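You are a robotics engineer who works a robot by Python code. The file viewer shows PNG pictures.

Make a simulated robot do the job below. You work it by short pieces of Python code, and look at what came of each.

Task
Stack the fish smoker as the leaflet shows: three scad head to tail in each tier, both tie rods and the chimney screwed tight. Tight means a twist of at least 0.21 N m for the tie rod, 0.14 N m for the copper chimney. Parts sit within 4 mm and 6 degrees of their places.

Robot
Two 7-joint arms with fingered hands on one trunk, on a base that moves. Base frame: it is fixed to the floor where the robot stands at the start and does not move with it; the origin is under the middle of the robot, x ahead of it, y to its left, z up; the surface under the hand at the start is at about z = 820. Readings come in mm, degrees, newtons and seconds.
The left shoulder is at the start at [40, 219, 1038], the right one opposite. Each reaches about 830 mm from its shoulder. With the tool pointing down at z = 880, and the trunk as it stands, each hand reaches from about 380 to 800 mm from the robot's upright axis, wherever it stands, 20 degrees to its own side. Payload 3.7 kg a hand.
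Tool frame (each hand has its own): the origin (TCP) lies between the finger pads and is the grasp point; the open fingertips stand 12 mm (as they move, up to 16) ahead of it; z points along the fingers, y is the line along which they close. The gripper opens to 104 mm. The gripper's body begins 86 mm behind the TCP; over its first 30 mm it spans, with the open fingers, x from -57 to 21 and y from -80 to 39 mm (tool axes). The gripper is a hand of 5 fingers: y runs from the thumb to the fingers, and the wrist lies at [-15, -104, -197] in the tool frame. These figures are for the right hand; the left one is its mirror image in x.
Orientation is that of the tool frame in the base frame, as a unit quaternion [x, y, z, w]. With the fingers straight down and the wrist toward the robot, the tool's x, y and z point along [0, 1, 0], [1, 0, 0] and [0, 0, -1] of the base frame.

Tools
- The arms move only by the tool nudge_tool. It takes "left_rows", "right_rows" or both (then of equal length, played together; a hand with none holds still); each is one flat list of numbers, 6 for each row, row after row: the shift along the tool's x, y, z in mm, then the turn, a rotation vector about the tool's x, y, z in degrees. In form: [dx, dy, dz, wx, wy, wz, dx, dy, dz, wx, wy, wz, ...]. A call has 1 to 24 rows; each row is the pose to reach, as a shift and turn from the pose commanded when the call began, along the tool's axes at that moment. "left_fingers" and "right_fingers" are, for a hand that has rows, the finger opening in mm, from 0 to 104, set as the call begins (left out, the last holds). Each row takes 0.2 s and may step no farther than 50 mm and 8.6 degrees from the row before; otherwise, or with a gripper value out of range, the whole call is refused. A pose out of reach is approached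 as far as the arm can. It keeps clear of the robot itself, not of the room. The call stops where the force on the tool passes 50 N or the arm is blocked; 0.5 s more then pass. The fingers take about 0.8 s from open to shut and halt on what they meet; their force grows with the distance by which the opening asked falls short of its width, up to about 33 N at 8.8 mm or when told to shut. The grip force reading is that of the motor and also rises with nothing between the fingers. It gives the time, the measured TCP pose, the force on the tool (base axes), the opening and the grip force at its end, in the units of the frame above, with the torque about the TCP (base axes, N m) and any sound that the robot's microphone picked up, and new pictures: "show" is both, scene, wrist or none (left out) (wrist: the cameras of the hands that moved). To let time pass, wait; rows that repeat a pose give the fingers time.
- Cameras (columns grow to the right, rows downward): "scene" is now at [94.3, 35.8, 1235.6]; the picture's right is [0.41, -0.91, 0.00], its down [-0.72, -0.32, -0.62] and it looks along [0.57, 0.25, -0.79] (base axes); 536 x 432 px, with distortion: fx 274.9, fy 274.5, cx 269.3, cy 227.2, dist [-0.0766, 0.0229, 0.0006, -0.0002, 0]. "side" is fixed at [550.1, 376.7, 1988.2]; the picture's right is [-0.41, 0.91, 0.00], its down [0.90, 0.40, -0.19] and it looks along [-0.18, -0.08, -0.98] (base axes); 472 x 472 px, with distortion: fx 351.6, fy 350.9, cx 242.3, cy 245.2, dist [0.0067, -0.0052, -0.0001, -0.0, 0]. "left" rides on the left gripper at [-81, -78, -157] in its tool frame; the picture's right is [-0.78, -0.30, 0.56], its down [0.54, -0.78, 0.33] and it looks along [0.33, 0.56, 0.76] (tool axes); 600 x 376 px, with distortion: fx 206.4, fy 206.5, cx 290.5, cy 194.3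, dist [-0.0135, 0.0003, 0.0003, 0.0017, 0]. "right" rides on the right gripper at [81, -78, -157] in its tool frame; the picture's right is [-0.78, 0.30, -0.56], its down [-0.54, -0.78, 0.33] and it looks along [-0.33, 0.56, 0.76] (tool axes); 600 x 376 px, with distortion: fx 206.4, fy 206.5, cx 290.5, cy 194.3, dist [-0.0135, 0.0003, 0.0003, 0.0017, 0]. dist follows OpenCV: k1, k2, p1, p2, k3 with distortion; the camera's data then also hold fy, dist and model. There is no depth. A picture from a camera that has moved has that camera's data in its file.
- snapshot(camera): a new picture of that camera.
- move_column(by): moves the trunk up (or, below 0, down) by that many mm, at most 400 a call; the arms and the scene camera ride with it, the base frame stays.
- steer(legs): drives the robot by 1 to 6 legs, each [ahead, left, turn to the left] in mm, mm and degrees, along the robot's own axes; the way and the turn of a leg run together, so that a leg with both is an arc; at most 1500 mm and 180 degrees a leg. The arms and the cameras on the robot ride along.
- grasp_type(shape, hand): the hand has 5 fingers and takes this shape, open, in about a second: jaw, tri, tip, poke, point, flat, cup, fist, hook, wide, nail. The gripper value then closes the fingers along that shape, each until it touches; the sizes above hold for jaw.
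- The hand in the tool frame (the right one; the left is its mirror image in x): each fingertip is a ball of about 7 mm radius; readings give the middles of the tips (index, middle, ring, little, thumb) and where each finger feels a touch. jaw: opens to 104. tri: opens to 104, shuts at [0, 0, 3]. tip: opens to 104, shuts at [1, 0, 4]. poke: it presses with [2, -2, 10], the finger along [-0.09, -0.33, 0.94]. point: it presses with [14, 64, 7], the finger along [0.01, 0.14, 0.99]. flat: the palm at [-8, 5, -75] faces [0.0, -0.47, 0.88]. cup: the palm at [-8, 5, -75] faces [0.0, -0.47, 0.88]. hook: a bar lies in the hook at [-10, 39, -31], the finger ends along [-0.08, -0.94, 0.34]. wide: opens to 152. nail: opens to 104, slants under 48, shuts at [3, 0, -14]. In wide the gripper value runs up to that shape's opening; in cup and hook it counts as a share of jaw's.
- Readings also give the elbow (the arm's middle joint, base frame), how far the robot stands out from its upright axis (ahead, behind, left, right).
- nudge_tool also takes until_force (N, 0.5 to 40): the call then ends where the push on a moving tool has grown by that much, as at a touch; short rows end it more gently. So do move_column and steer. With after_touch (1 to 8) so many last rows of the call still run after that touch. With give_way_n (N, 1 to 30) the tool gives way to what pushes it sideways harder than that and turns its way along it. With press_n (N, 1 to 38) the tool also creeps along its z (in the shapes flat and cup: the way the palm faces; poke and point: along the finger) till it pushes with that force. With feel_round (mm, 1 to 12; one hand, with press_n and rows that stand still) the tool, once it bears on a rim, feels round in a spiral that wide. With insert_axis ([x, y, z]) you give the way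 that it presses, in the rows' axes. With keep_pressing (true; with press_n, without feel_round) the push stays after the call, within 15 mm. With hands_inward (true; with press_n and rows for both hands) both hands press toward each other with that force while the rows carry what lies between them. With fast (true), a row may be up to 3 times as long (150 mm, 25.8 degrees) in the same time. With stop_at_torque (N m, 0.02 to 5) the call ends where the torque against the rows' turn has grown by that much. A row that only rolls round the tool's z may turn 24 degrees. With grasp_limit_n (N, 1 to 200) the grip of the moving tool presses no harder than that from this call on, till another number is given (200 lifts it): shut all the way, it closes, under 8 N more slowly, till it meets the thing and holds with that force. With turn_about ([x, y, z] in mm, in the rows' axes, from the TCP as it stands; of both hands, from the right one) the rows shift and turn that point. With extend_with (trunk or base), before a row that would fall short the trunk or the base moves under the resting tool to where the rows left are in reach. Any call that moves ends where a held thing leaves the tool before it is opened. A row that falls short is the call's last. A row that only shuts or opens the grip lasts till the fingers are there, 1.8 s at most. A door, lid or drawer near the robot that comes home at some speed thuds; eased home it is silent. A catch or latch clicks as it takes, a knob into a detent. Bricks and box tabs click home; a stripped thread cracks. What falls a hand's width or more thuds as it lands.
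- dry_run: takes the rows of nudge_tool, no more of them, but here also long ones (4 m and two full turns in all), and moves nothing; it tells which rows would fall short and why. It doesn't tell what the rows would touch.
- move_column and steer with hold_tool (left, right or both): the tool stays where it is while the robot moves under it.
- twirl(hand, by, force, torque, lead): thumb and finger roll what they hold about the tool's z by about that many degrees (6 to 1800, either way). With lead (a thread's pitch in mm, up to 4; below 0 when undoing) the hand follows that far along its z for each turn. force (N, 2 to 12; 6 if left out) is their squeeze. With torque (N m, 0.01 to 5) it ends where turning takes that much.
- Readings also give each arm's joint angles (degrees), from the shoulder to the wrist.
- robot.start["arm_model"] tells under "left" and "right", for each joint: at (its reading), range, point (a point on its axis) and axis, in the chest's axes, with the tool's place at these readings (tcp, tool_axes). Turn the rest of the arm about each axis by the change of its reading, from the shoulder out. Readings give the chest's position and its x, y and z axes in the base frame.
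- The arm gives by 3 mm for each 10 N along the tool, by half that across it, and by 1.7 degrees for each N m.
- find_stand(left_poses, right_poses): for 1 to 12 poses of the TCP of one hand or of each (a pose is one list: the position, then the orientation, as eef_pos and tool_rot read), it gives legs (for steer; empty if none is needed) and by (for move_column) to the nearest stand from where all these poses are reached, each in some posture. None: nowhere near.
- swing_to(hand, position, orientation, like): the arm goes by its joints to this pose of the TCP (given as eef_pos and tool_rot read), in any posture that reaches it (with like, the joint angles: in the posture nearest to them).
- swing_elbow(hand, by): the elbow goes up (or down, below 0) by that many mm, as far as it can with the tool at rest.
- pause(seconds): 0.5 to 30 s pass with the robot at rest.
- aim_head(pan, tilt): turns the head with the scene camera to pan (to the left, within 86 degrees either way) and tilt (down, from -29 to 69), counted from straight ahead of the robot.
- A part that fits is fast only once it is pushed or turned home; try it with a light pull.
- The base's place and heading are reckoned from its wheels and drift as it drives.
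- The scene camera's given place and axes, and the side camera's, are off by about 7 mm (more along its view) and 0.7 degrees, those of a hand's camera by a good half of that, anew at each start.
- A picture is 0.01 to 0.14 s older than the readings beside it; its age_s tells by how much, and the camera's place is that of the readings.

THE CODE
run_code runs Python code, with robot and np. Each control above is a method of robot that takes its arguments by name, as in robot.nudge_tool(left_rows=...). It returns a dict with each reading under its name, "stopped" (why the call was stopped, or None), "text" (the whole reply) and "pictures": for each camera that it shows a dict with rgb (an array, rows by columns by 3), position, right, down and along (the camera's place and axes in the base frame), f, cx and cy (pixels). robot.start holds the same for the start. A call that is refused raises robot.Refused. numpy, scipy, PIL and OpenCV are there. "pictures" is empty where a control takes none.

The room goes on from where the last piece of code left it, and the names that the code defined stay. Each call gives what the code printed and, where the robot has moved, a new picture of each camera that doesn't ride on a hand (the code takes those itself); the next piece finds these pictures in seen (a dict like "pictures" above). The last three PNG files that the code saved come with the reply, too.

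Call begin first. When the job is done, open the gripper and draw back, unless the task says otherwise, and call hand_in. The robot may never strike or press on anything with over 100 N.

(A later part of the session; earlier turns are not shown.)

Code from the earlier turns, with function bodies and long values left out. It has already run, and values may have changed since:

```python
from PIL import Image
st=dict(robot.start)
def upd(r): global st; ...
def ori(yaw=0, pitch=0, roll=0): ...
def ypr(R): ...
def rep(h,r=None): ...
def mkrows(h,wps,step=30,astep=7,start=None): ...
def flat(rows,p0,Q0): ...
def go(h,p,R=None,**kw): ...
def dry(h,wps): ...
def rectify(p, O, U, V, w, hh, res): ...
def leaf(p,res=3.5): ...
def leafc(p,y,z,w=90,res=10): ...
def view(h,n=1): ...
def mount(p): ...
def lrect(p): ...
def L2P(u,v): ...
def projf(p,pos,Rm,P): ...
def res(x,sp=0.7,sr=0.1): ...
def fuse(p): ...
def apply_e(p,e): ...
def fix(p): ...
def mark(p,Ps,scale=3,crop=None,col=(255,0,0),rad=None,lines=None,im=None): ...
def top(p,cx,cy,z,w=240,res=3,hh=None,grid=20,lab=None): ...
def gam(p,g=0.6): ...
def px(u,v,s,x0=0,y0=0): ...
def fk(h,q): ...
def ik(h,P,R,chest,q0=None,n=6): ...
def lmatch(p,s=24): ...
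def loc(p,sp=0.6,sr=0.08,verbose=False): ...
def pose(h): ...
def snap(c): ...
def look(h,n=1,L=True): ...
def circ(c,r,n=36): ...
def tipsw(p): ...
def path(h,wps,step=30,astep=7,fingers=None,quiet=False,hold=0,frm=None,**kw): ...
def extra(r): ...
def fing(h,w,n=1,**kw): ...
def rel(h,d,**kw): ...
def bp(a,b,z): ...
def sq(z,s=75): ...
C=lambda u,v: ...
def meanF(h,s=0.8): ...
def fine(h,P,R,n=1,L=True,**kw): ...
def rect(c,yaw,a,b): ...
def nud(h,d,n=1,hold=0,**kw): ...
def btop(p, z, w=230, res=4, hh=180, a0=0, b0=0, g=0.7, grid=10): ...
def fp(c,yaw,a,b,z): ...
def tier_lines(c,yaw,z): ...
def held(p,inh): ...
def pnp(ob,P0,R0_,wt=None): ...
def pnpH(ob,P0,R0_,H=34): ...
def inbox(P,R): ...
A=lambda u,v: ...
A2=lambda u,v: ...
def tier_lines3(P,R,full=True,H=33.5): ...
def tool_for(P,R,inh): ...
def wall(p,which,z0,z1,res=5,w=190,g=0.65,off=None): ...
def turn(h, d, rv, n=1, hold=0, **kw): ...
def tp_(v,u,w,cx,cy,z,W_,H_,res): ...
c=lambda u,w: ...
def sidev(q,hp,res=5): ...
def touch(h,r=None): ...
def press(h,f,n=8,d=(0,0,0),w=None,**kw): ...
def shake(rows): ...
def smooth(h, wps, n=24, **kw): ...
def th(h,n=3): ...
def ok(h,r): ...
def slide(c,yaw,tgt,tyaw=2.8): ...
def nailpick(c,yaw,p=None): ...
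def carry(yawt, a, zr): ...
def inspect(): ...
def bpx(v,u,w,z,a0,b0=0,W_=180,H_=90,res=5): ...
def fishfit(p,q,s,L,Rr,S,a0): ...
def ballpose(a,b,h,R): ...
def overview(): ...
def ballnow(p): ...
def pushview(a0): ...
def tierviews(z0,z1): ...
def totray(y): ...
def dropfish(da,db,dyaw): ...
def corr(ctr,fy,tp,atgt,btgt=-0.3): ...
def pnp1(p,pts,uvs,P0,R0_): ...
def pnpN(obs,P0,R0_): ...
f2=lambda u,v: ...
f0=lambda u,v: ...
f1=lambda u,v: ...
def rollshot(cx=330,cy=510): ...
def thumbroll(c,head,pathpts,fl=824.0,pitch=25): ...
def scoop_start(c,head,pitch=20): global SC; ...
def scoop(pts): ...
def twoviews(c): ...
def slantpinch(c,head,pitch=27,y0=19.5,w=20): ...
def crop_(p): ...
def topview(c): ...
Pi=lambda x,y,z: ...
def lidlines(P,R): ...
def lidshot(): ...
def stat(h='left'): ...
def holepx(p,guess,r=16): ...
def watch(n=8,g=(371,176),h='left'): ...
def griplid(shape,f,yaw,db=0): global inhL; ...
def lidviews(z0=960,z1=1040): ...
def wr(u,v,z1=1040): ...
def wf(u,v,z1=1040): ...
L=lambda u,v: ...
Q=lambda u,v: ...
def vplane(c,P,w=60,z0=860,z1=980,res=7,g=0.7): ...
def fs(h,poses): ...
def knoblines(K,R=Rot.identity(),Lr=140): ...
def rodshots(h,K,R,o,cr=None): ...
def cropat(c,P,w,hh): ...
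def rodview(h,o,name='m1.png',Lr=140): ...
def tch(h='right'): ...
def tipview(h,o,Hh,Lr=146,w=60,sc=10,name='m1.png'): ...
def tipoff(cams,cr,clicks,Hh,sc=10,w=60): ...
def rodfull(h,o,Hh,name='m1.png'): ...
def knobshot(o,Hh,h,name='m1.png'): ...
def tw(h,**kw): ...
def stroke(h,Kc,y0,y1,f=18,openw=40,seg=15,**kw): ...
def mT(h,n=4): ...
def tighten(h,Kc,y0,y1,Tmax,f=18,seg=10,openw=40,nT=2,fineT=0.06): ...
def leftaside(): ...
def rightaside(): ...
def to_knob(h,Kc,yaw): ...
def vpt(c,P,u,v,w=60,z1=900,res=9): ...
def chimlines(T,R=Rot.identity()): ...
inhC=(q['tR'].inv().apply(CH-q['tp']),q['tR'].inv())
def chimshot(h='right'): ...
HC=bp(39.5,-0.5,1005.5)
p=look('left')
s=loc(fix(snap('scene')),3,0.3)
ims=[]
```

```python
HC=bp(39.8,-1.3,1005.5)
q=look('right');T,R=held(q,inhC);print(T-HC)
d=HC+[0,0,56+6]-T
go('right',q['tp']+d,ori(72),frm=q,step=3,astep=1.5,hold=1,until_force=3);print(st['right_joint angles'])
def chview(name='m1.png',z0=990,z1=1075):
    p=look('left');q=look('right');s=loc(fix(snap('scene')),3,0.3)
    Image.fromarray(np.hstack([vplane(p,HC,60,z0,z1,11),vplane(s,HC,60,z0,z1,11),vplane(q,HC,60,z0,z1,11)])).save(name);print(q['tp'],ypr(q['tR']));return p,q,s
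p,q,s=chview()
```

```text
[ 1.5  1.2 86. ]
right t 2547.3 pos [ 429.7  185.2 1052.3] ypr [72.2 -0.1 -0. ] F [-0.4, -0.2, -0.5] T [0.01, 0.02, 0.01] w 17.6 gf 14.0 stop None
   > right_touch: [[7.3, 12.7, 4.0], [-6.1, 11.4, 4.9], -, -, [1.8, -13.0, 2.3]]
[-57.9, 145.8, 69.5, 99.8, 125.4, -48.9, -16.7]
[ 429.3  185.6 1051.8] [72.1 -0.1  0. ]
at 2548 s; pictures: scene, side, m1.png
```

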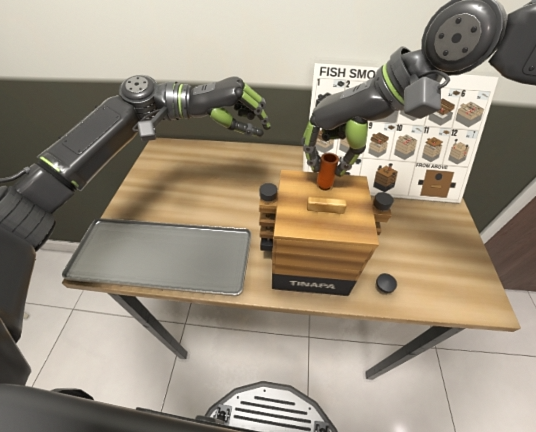

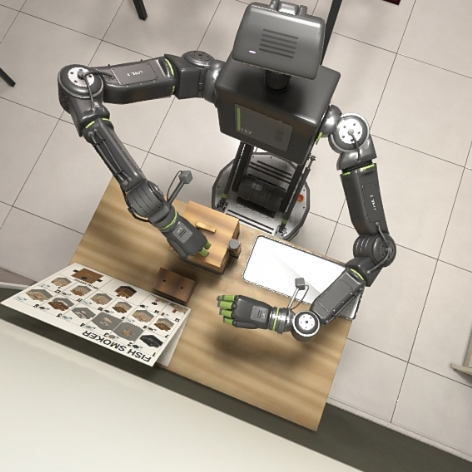

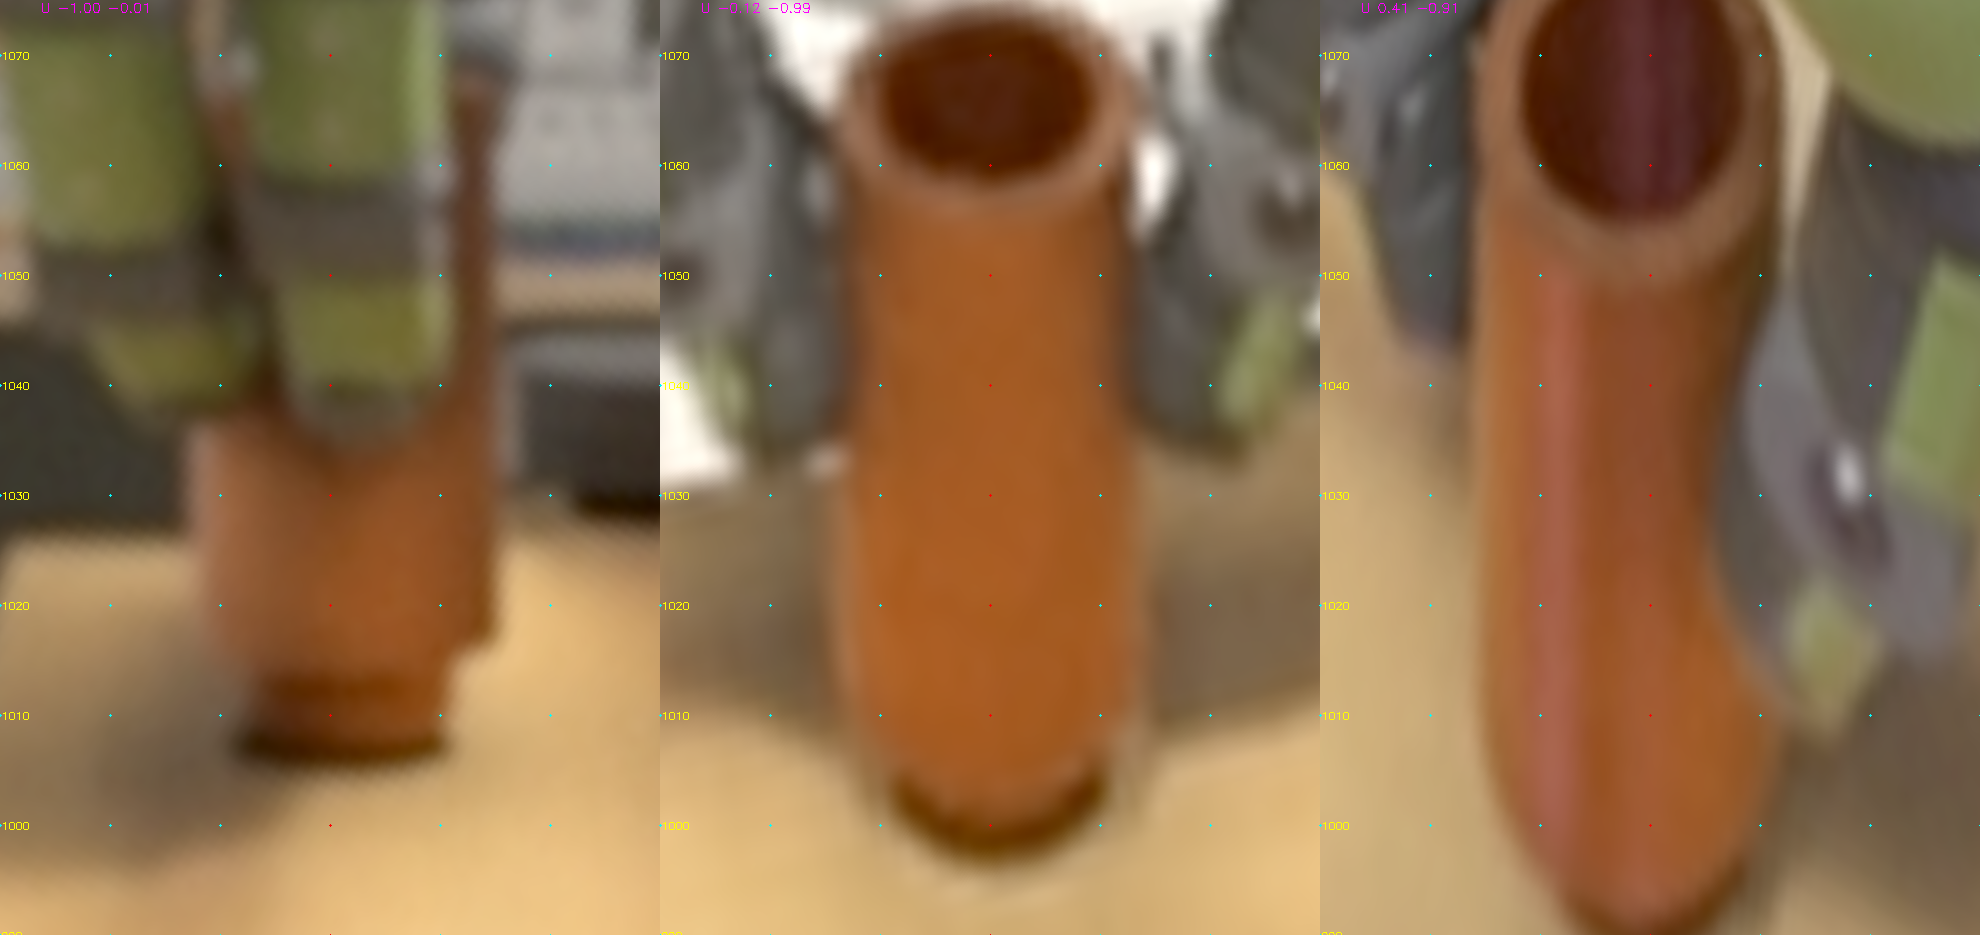

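```python
nud('right',[0.5,-0.7,-1],n=2,hold=1)
r=nud('right',[0,0,-14],n=14,until_force=2.5);tch()
p,q,s=chview()
```

```text
> stopped in row 5 (right hand): the force on the tool changed by as much as was asked; the commanded pose now lies on the row's line, as far along as the tool go
2550.7 [ 429.8  184.  1048.5] 17.1 13.8 [[6.5, 13.4, 4.0], [-7.5, 11.5, 4.2], [1.1, -13.4, 3.3]] [-0.1, -0.3, 1.0]
[ 429.   184.1 1047.6] [72.1 -0.  -0. ]
at 2552 s; pictures: scene, side, m1.png
```

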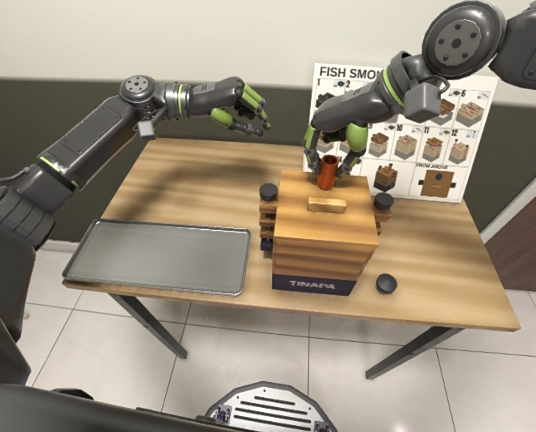

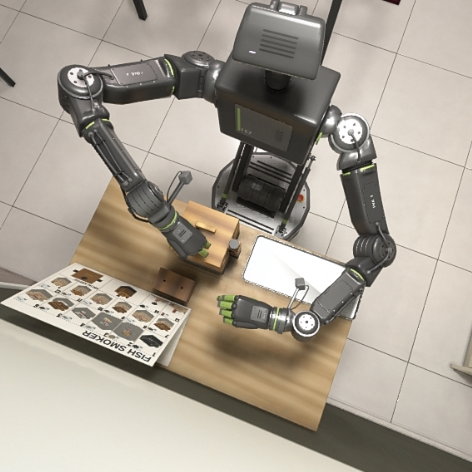

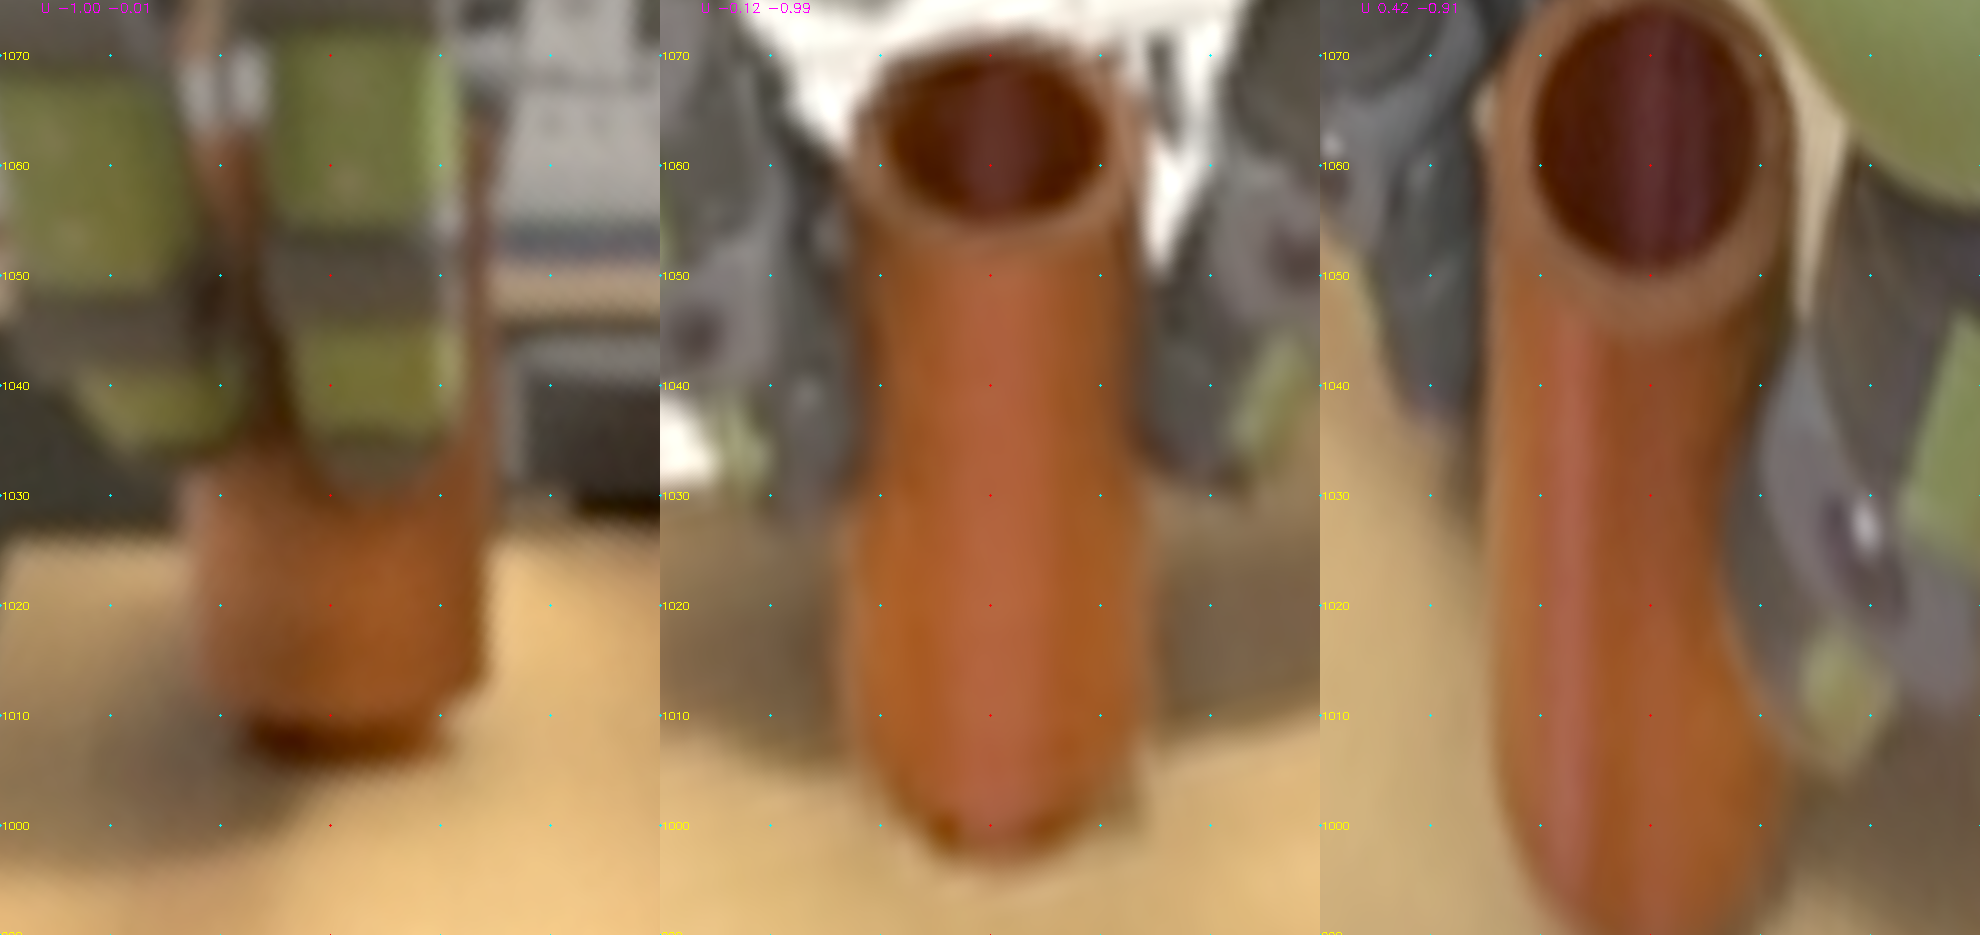

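```python
dry('right',[(pose('right')[0],ori(40))])
r=turn('right',[0,0,0],[0,0,-32],n=14,hold=2,press_n=3);tch();print(st['right_wrist_torque'],st['right_joint angles'])
p,q,s=chview('m2.png')
fing('right',28,2);fing('right',42,2)
p,q,s=chview()
```

```text
every row is in reach
right fingertips at the last pose, as now bent (base frame): [[436.0, 197.0, 1044.0], [447.0, 182.0, 1043.0], [443.0, 156.0, 1114.0], [450.0, 147.0, 1118.0], [416.0, 167.0, 1045.0]]
2555.1 [ 429.6  184.3 1048.4] 17.8 14.3 [[7.5, 12.9, 4.0], [-7.1, 11.9, 3.4], [0.8, -12.9, 2.5]] [0.3, 1.4, 2.3]
[0.02, -0.01, 0.09] [-49.8, 147.7, 63.2, 110.8, 98.5, -44.8, 37.6]
[ 429.6  183.8 1046.9] [40.5  0.   0.3]
right t 2557.6 pos [ 429.1  184.4 1046.9] ypr [40.5  0.1  0.2] F [-0.4, 0.0, 0.2] T [0.04, 0.01, 0.04] w 27.5 gf 0.2 stop None
   > left_mean force: [0.08, -0.12, -0.07]
   > right_mean force: [0.11, -0.12, 0.96]
right t 2558.6 pos [ 429.1  184.4 1046.9] ypr [40.5  0.1  0.2] F [-0.7, -0.7, -0.3] T [-0.02, -0.02, -0.02] w 40.5 gf 0.0 stop None
   > left_mean force: [-0.01, -0.02, 0.17]
   > right_mean force: [-0.13, -0.21, 0.01]
[ 429.8  184.1 1045.8] [40.6 -0.   0.2]
at 2560 s; pictures: scene, side, m2.png, m1.png
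```

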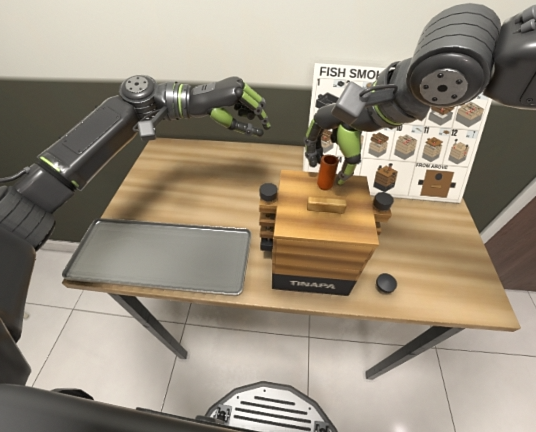

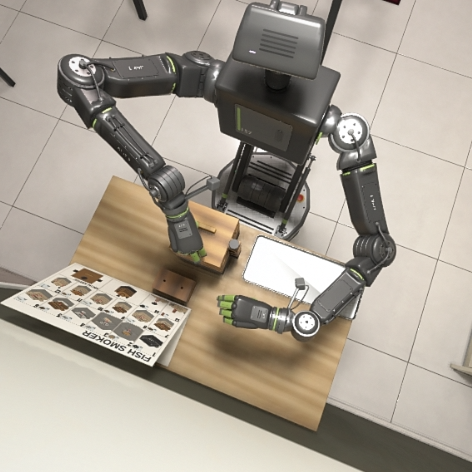

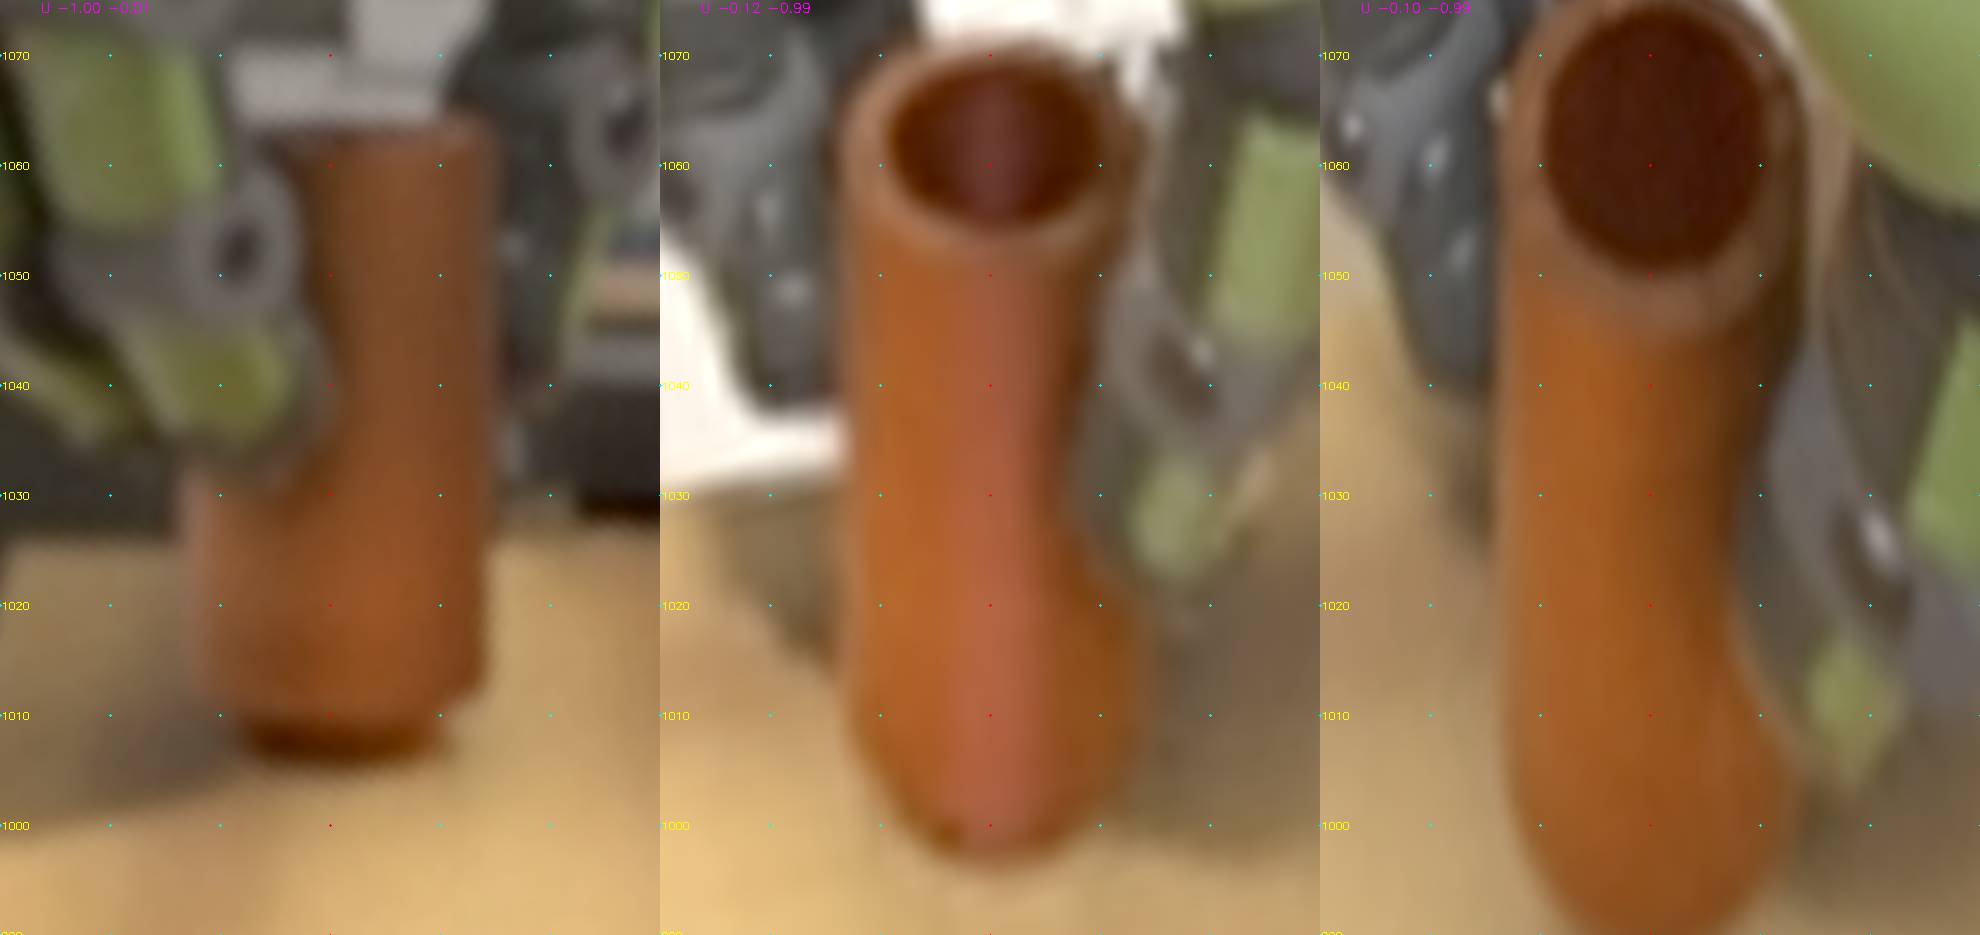

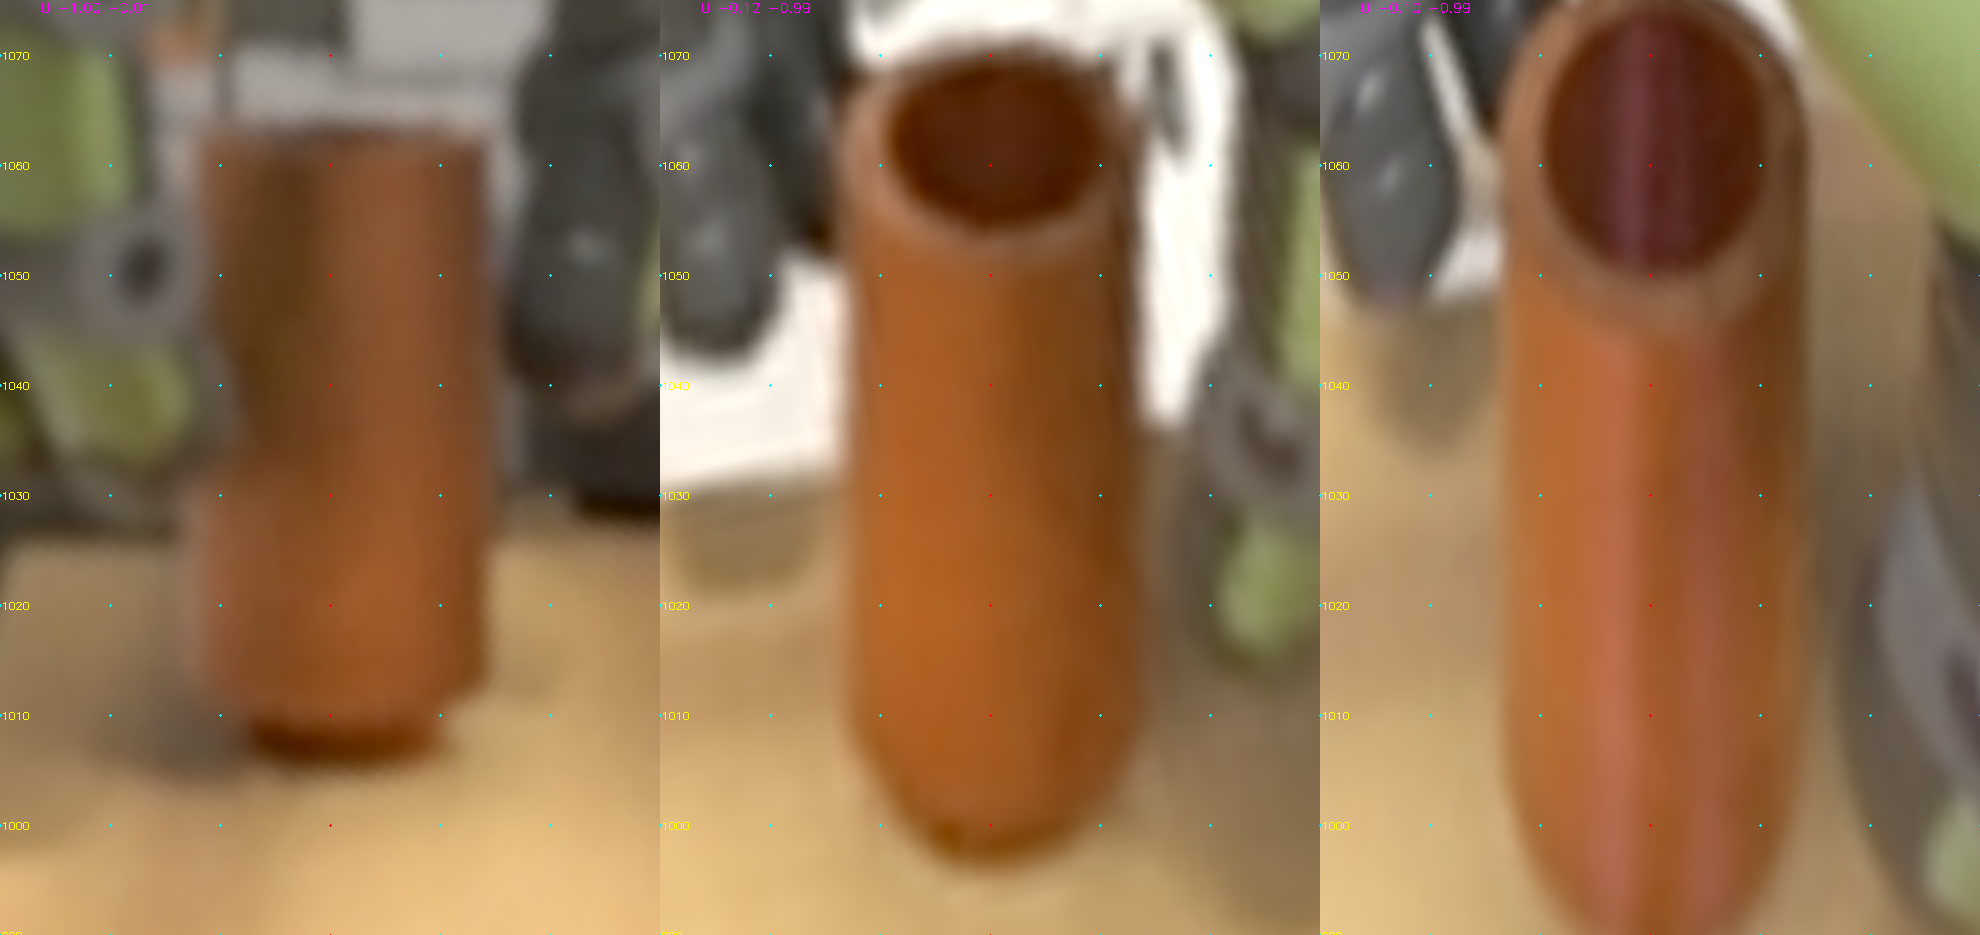

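```python
CC=np.array([429.6,183.9,1046.0])
go('right',CC+[0,0,42],ori(60),step=10,hold=1)
upd(robot.grasp_type(shape='tip',hand='right'));fing('right',42)
q=fine('right',CC+[0,0,32],ori(60))
go('right',CC,ori(60),frm=q,step=8,hold=1);q=fine('right',CC,ori(60))
r=tw('right',by=360,force=6,torque=0.09,lead=1.5)
p,q,s=chview()
```

```text
right t 2561.0 pos [ 430.3  183.2 1087.9] ypr [60.  -0.2  0.2] F [-0.2, -0.7, 0.5] T [0.01, 0.01, 0.04] w 40.4 gf 0.1 stop None
right t 2563.3 pos [ 430.2  183.2 1087.6] ypr [60.  -0.2  0.2] F [0.0, -0.4, 0.1] T [-0.03, 0.01, -0.01] w 42.7 gf 0.1 stop None
   > left_mean force: [0.15, -0.06, 0.13]
   > right_mean force: [-0.14, 0.18, -0.01]
at [ 430.1  183.5 1077.8] [60.   0.2 -0.1]
right t 2566.3 pos [ 429.1  183.8 1046.4] ypr [59.9 -0.   0. ] F [0.2, -0.1, 0.2] T [0.01, 0.01, 0.01] w 42.3 gf 0.1 stop None
at [ 429.4  184.  1045.9] [60.  0.  0.]
right t 2591.0 pos [ 429.   183.4 1045.7] ypr [60. -0.  0.] F [-0.3, -0.4, 0.5] T [0.02, 0.0, -0.03] w 26.1 gf 0.0 stop None
   > fingers rolled: 361.0
   > strokes: 10
[ 429.8  183.9 1044.9] [60.  0.  0.]
at 2592 s; pictures: scene, side, m1.png
```

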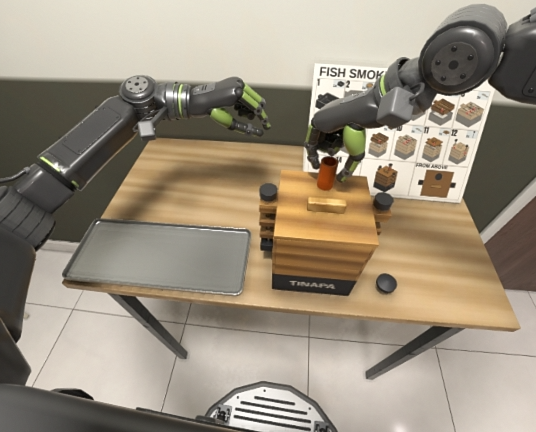

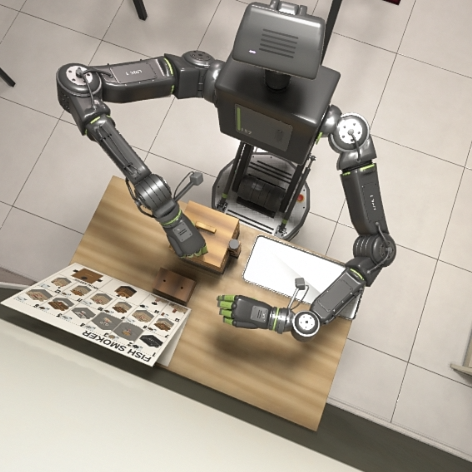

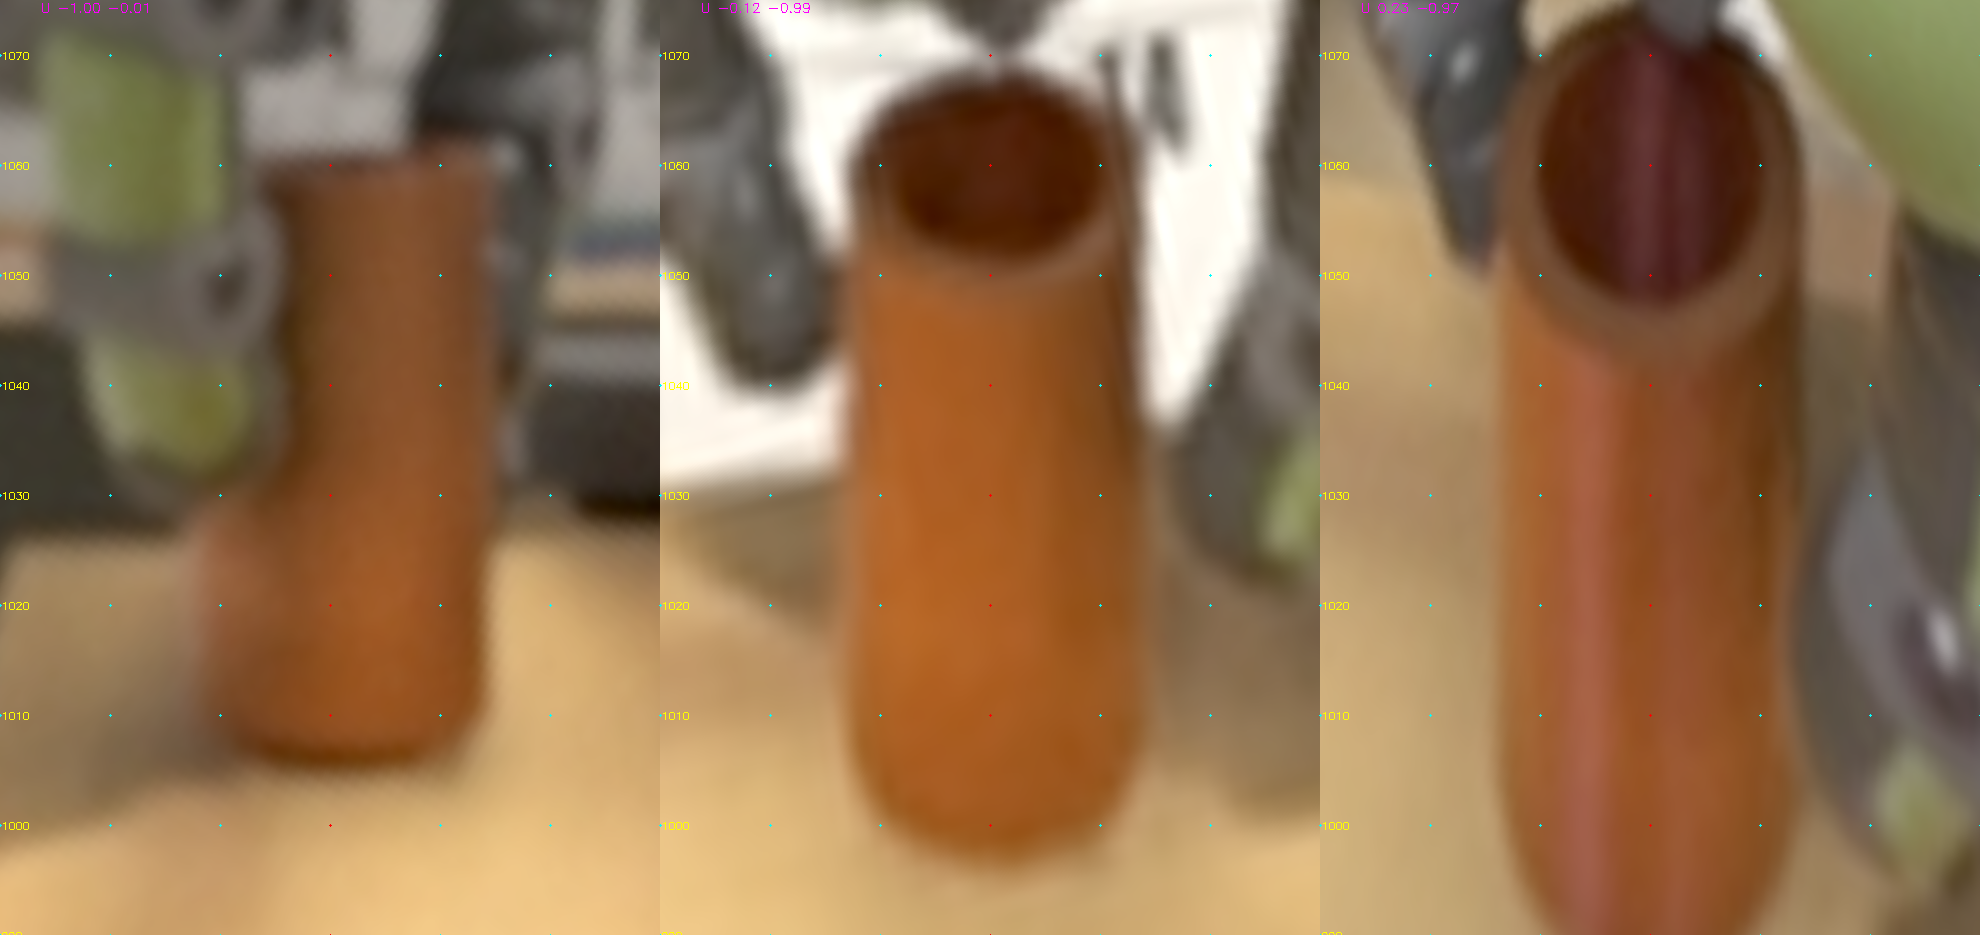

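```python
r=tw('right',by=330,force=6,torque=0.08,lead=2.0)
p,q,s=chview()
```

```text
right t 2612.7 pos [ 429.7  182.7 1043.2] ypr [60. -0.  0.] F [-0.2, 0.1, -0.3] T [0.0, 0.01, 0.02] w 30.3 gf 0.0 stop None
   > fingers rolled: 331.0
   > strokes: 9
[ 429.7  183.5 1042.7] [60. -0. -0.]
at 2614 s; pictures: scene, side, m1.png
```

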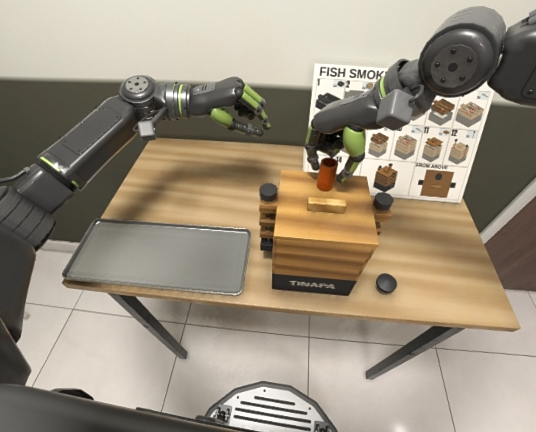

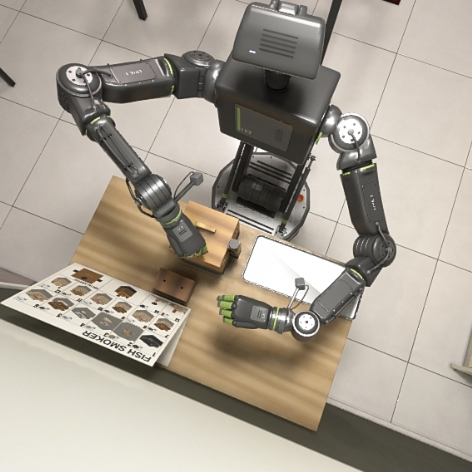

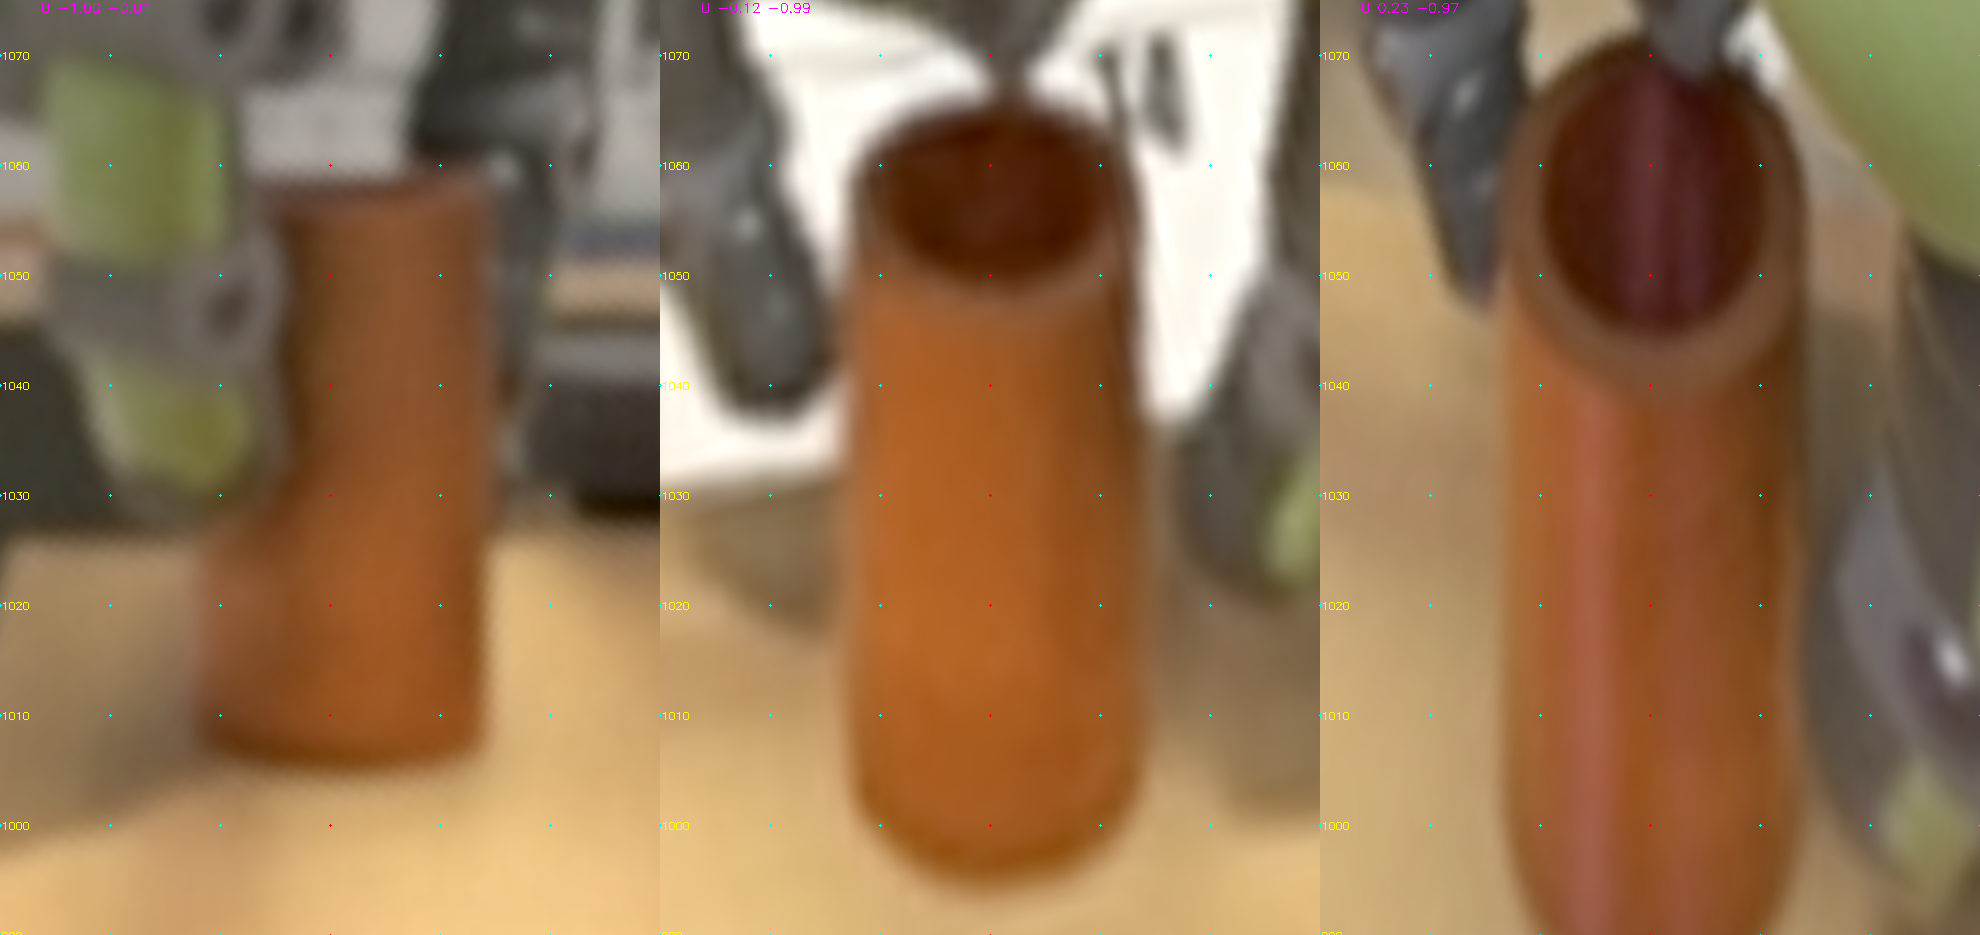

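```python
CC=np.array([429.6,183.8,1043.0])
dry('right',[(CC,ori(85)),(CC,ori(45))])
fing('right',38)
for k in range(3):
    if tighten('right',CC,85,45,0.19,f=22,fineT=0.09,seg=6,openw=38): break
print(st['right_joint angles'])
p,q,s=chview()
```

```text
every row is in reach
right fingertips at the last pose, as now bent (base frame): [[446.0, 195.0, 1039.0], [433.0, 170.0, 1090.0], [443.0, 157.0, 1099.0], [450.0, 148.0, 1105.0], [413.0, 162.0, 1040.0]]
right t 2614.3 pos [ 429.6  182.8 1043.2] ypr [60. -0.  0.] F [-0.3, 0.1, -0.8] T [0.02, 0.02, 0.0] w 36.3 gf 0.2 stop None
   > left_mean force: [0.2, 0.0, 0.0]
   > right_mean force: [-0.1, 0.14, -0.13]
right 2634.2 T0 0.003 [(79, 0.033), (73, 0.03), (67, 0.043), (61, 0.017), (55, 0.017), (49, 0.037), (45, 0.02)] F [-2.1, -0.9, -0.7] [[0.7, 14.8, 4.3], [-1.0, -12.6, 3.1]] 21.7 None
right 2656.3 T0 0.013 [(79, 0.023), (73, 0.02), (67, 0.033), (61, 0.0), (55, 0.033), (49, 0.053), (45, 0.013)] F [-0.2, 0.9, -0.3] [[1.3, 14.2, 4.2], [-0.4, -13.4, 3.2]] 21.7 None
right 2682.5 T0 -0.027 [(79, 0.017), (73, 0.07), (67, 0.123), (65, 0.15), (62, 0.163), (60, 0.18), (57, 0.2), ('mean', 0.217)] F [-0.9, -1.3, 0.6] [[1.2, 14.3, 2.8], [1.2, -12.9, 1.0]] 21.8 None
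[-52.0, 146.6, 62.5, 106.2, 114.3, -41.6, 7.4]
[ 430.2  183.7 1042.2] [57.1 -0.3 -0.2]
at 2686 s; pictures: scene, side, m1.png
```

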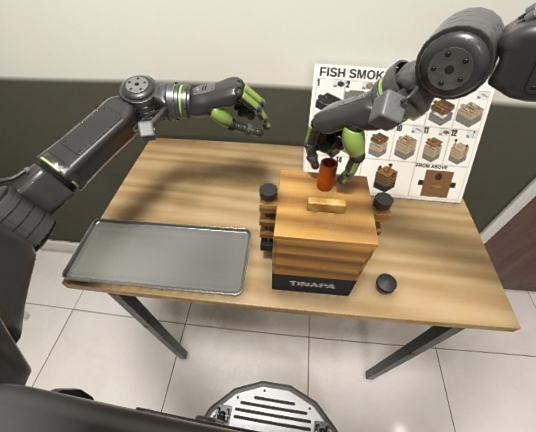

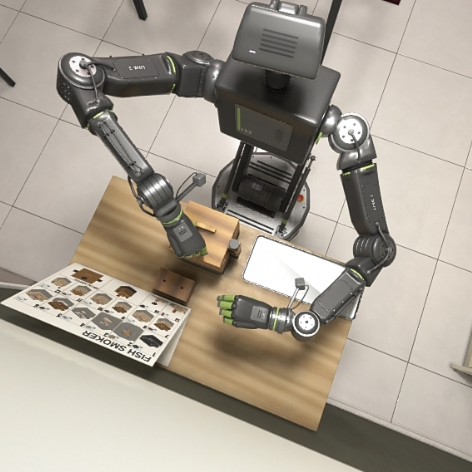

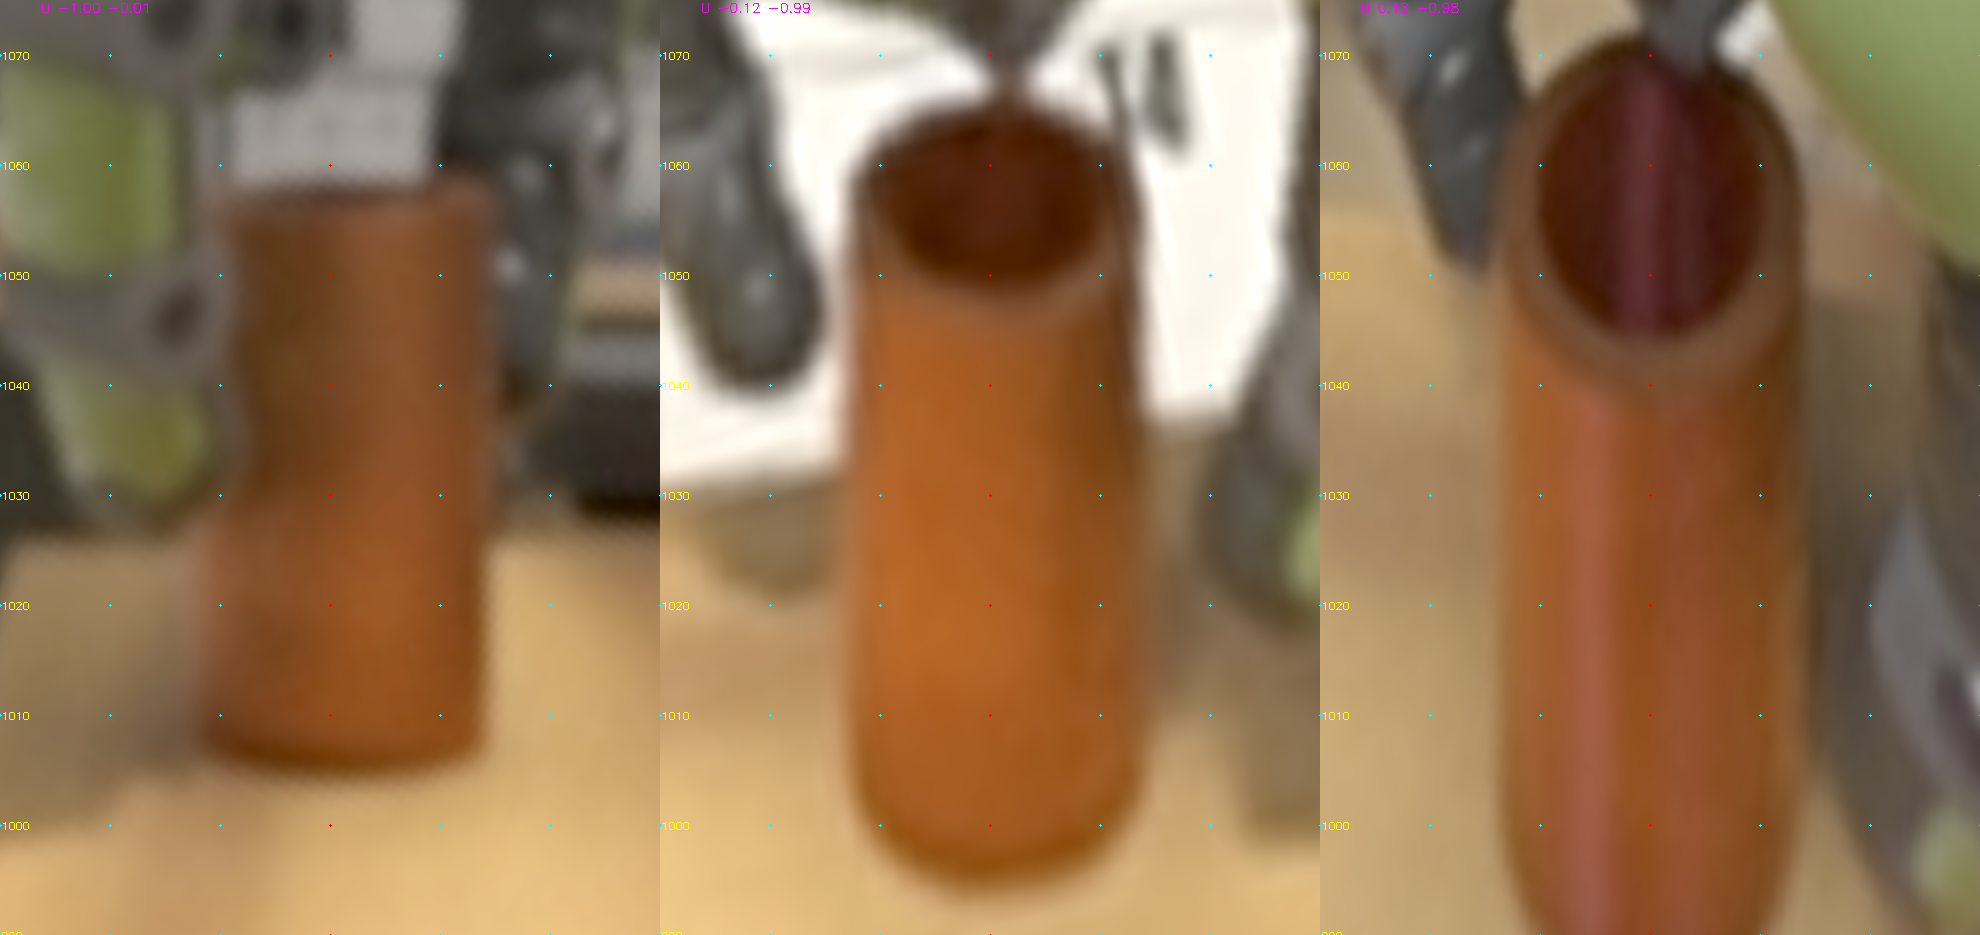

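```python
nud('right',[0,0,55],n=5)
path('right',[((435,60,1100),ori(45)),((440,-110,1090),ori(15))],step=20,hold=1)
print(st['right_joint angles'],st['right_elbow'])
r=upd(robot.swing_elbow(hand='right',by=-200));print(st['right_joint angles'],st['right_elbow'],r['stopped']);extra(r)
CP=np.array([351.5,33,839.5])
dry('right',[((352,10,1060),ori(4)),(CP+[0,0,80],ori(4)),(CP,ori(4)),(CP+[0,-20,250],ori(4)),(CC+[0,0,47],ori(20)),(CC+[0,0,25],ori(20))])
```

```text
right t 2691.7 pos [ 441.2 -109.5 1089.2] ypr [15.5  0.2  0.1] F [-0.3, 1.1, -0.1] T [-0.04, -0.02, -0.05] w 39.5 gf 0.0 stop None
[-32.1, 110.9, 49.8, 106.8, 100.4, -63.8, 18.7] [89.7, -295.6, 1229.5]
[-60.1, 107.0, 84.6, 106.6, 92.9, -74.5, 20.0] [108.6, -302.0, 1182.8] None
   > right hand out of reach, approached as far as the arm can: row 1
right hand would fall short: row 5, 6 (row 5: joint 2 at its end (1 is at the shoulder); short by 13.0 mm and 1.0 degrees; another posture of the arm reaches the last pose; with extend_with the robot looks for a place from which the rows are in reach)
right fingertips at the last pose, as now bent (base frame): [[456.0, 187.0, 1062.0], [430.0, 170.0, 1114.0], [433.0, 153.0, 1122.0], [436.0, 142.0, 1129.0], [406.0, 169.0, 1063.0]]
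at 2693 s; pictures: scene, side
```

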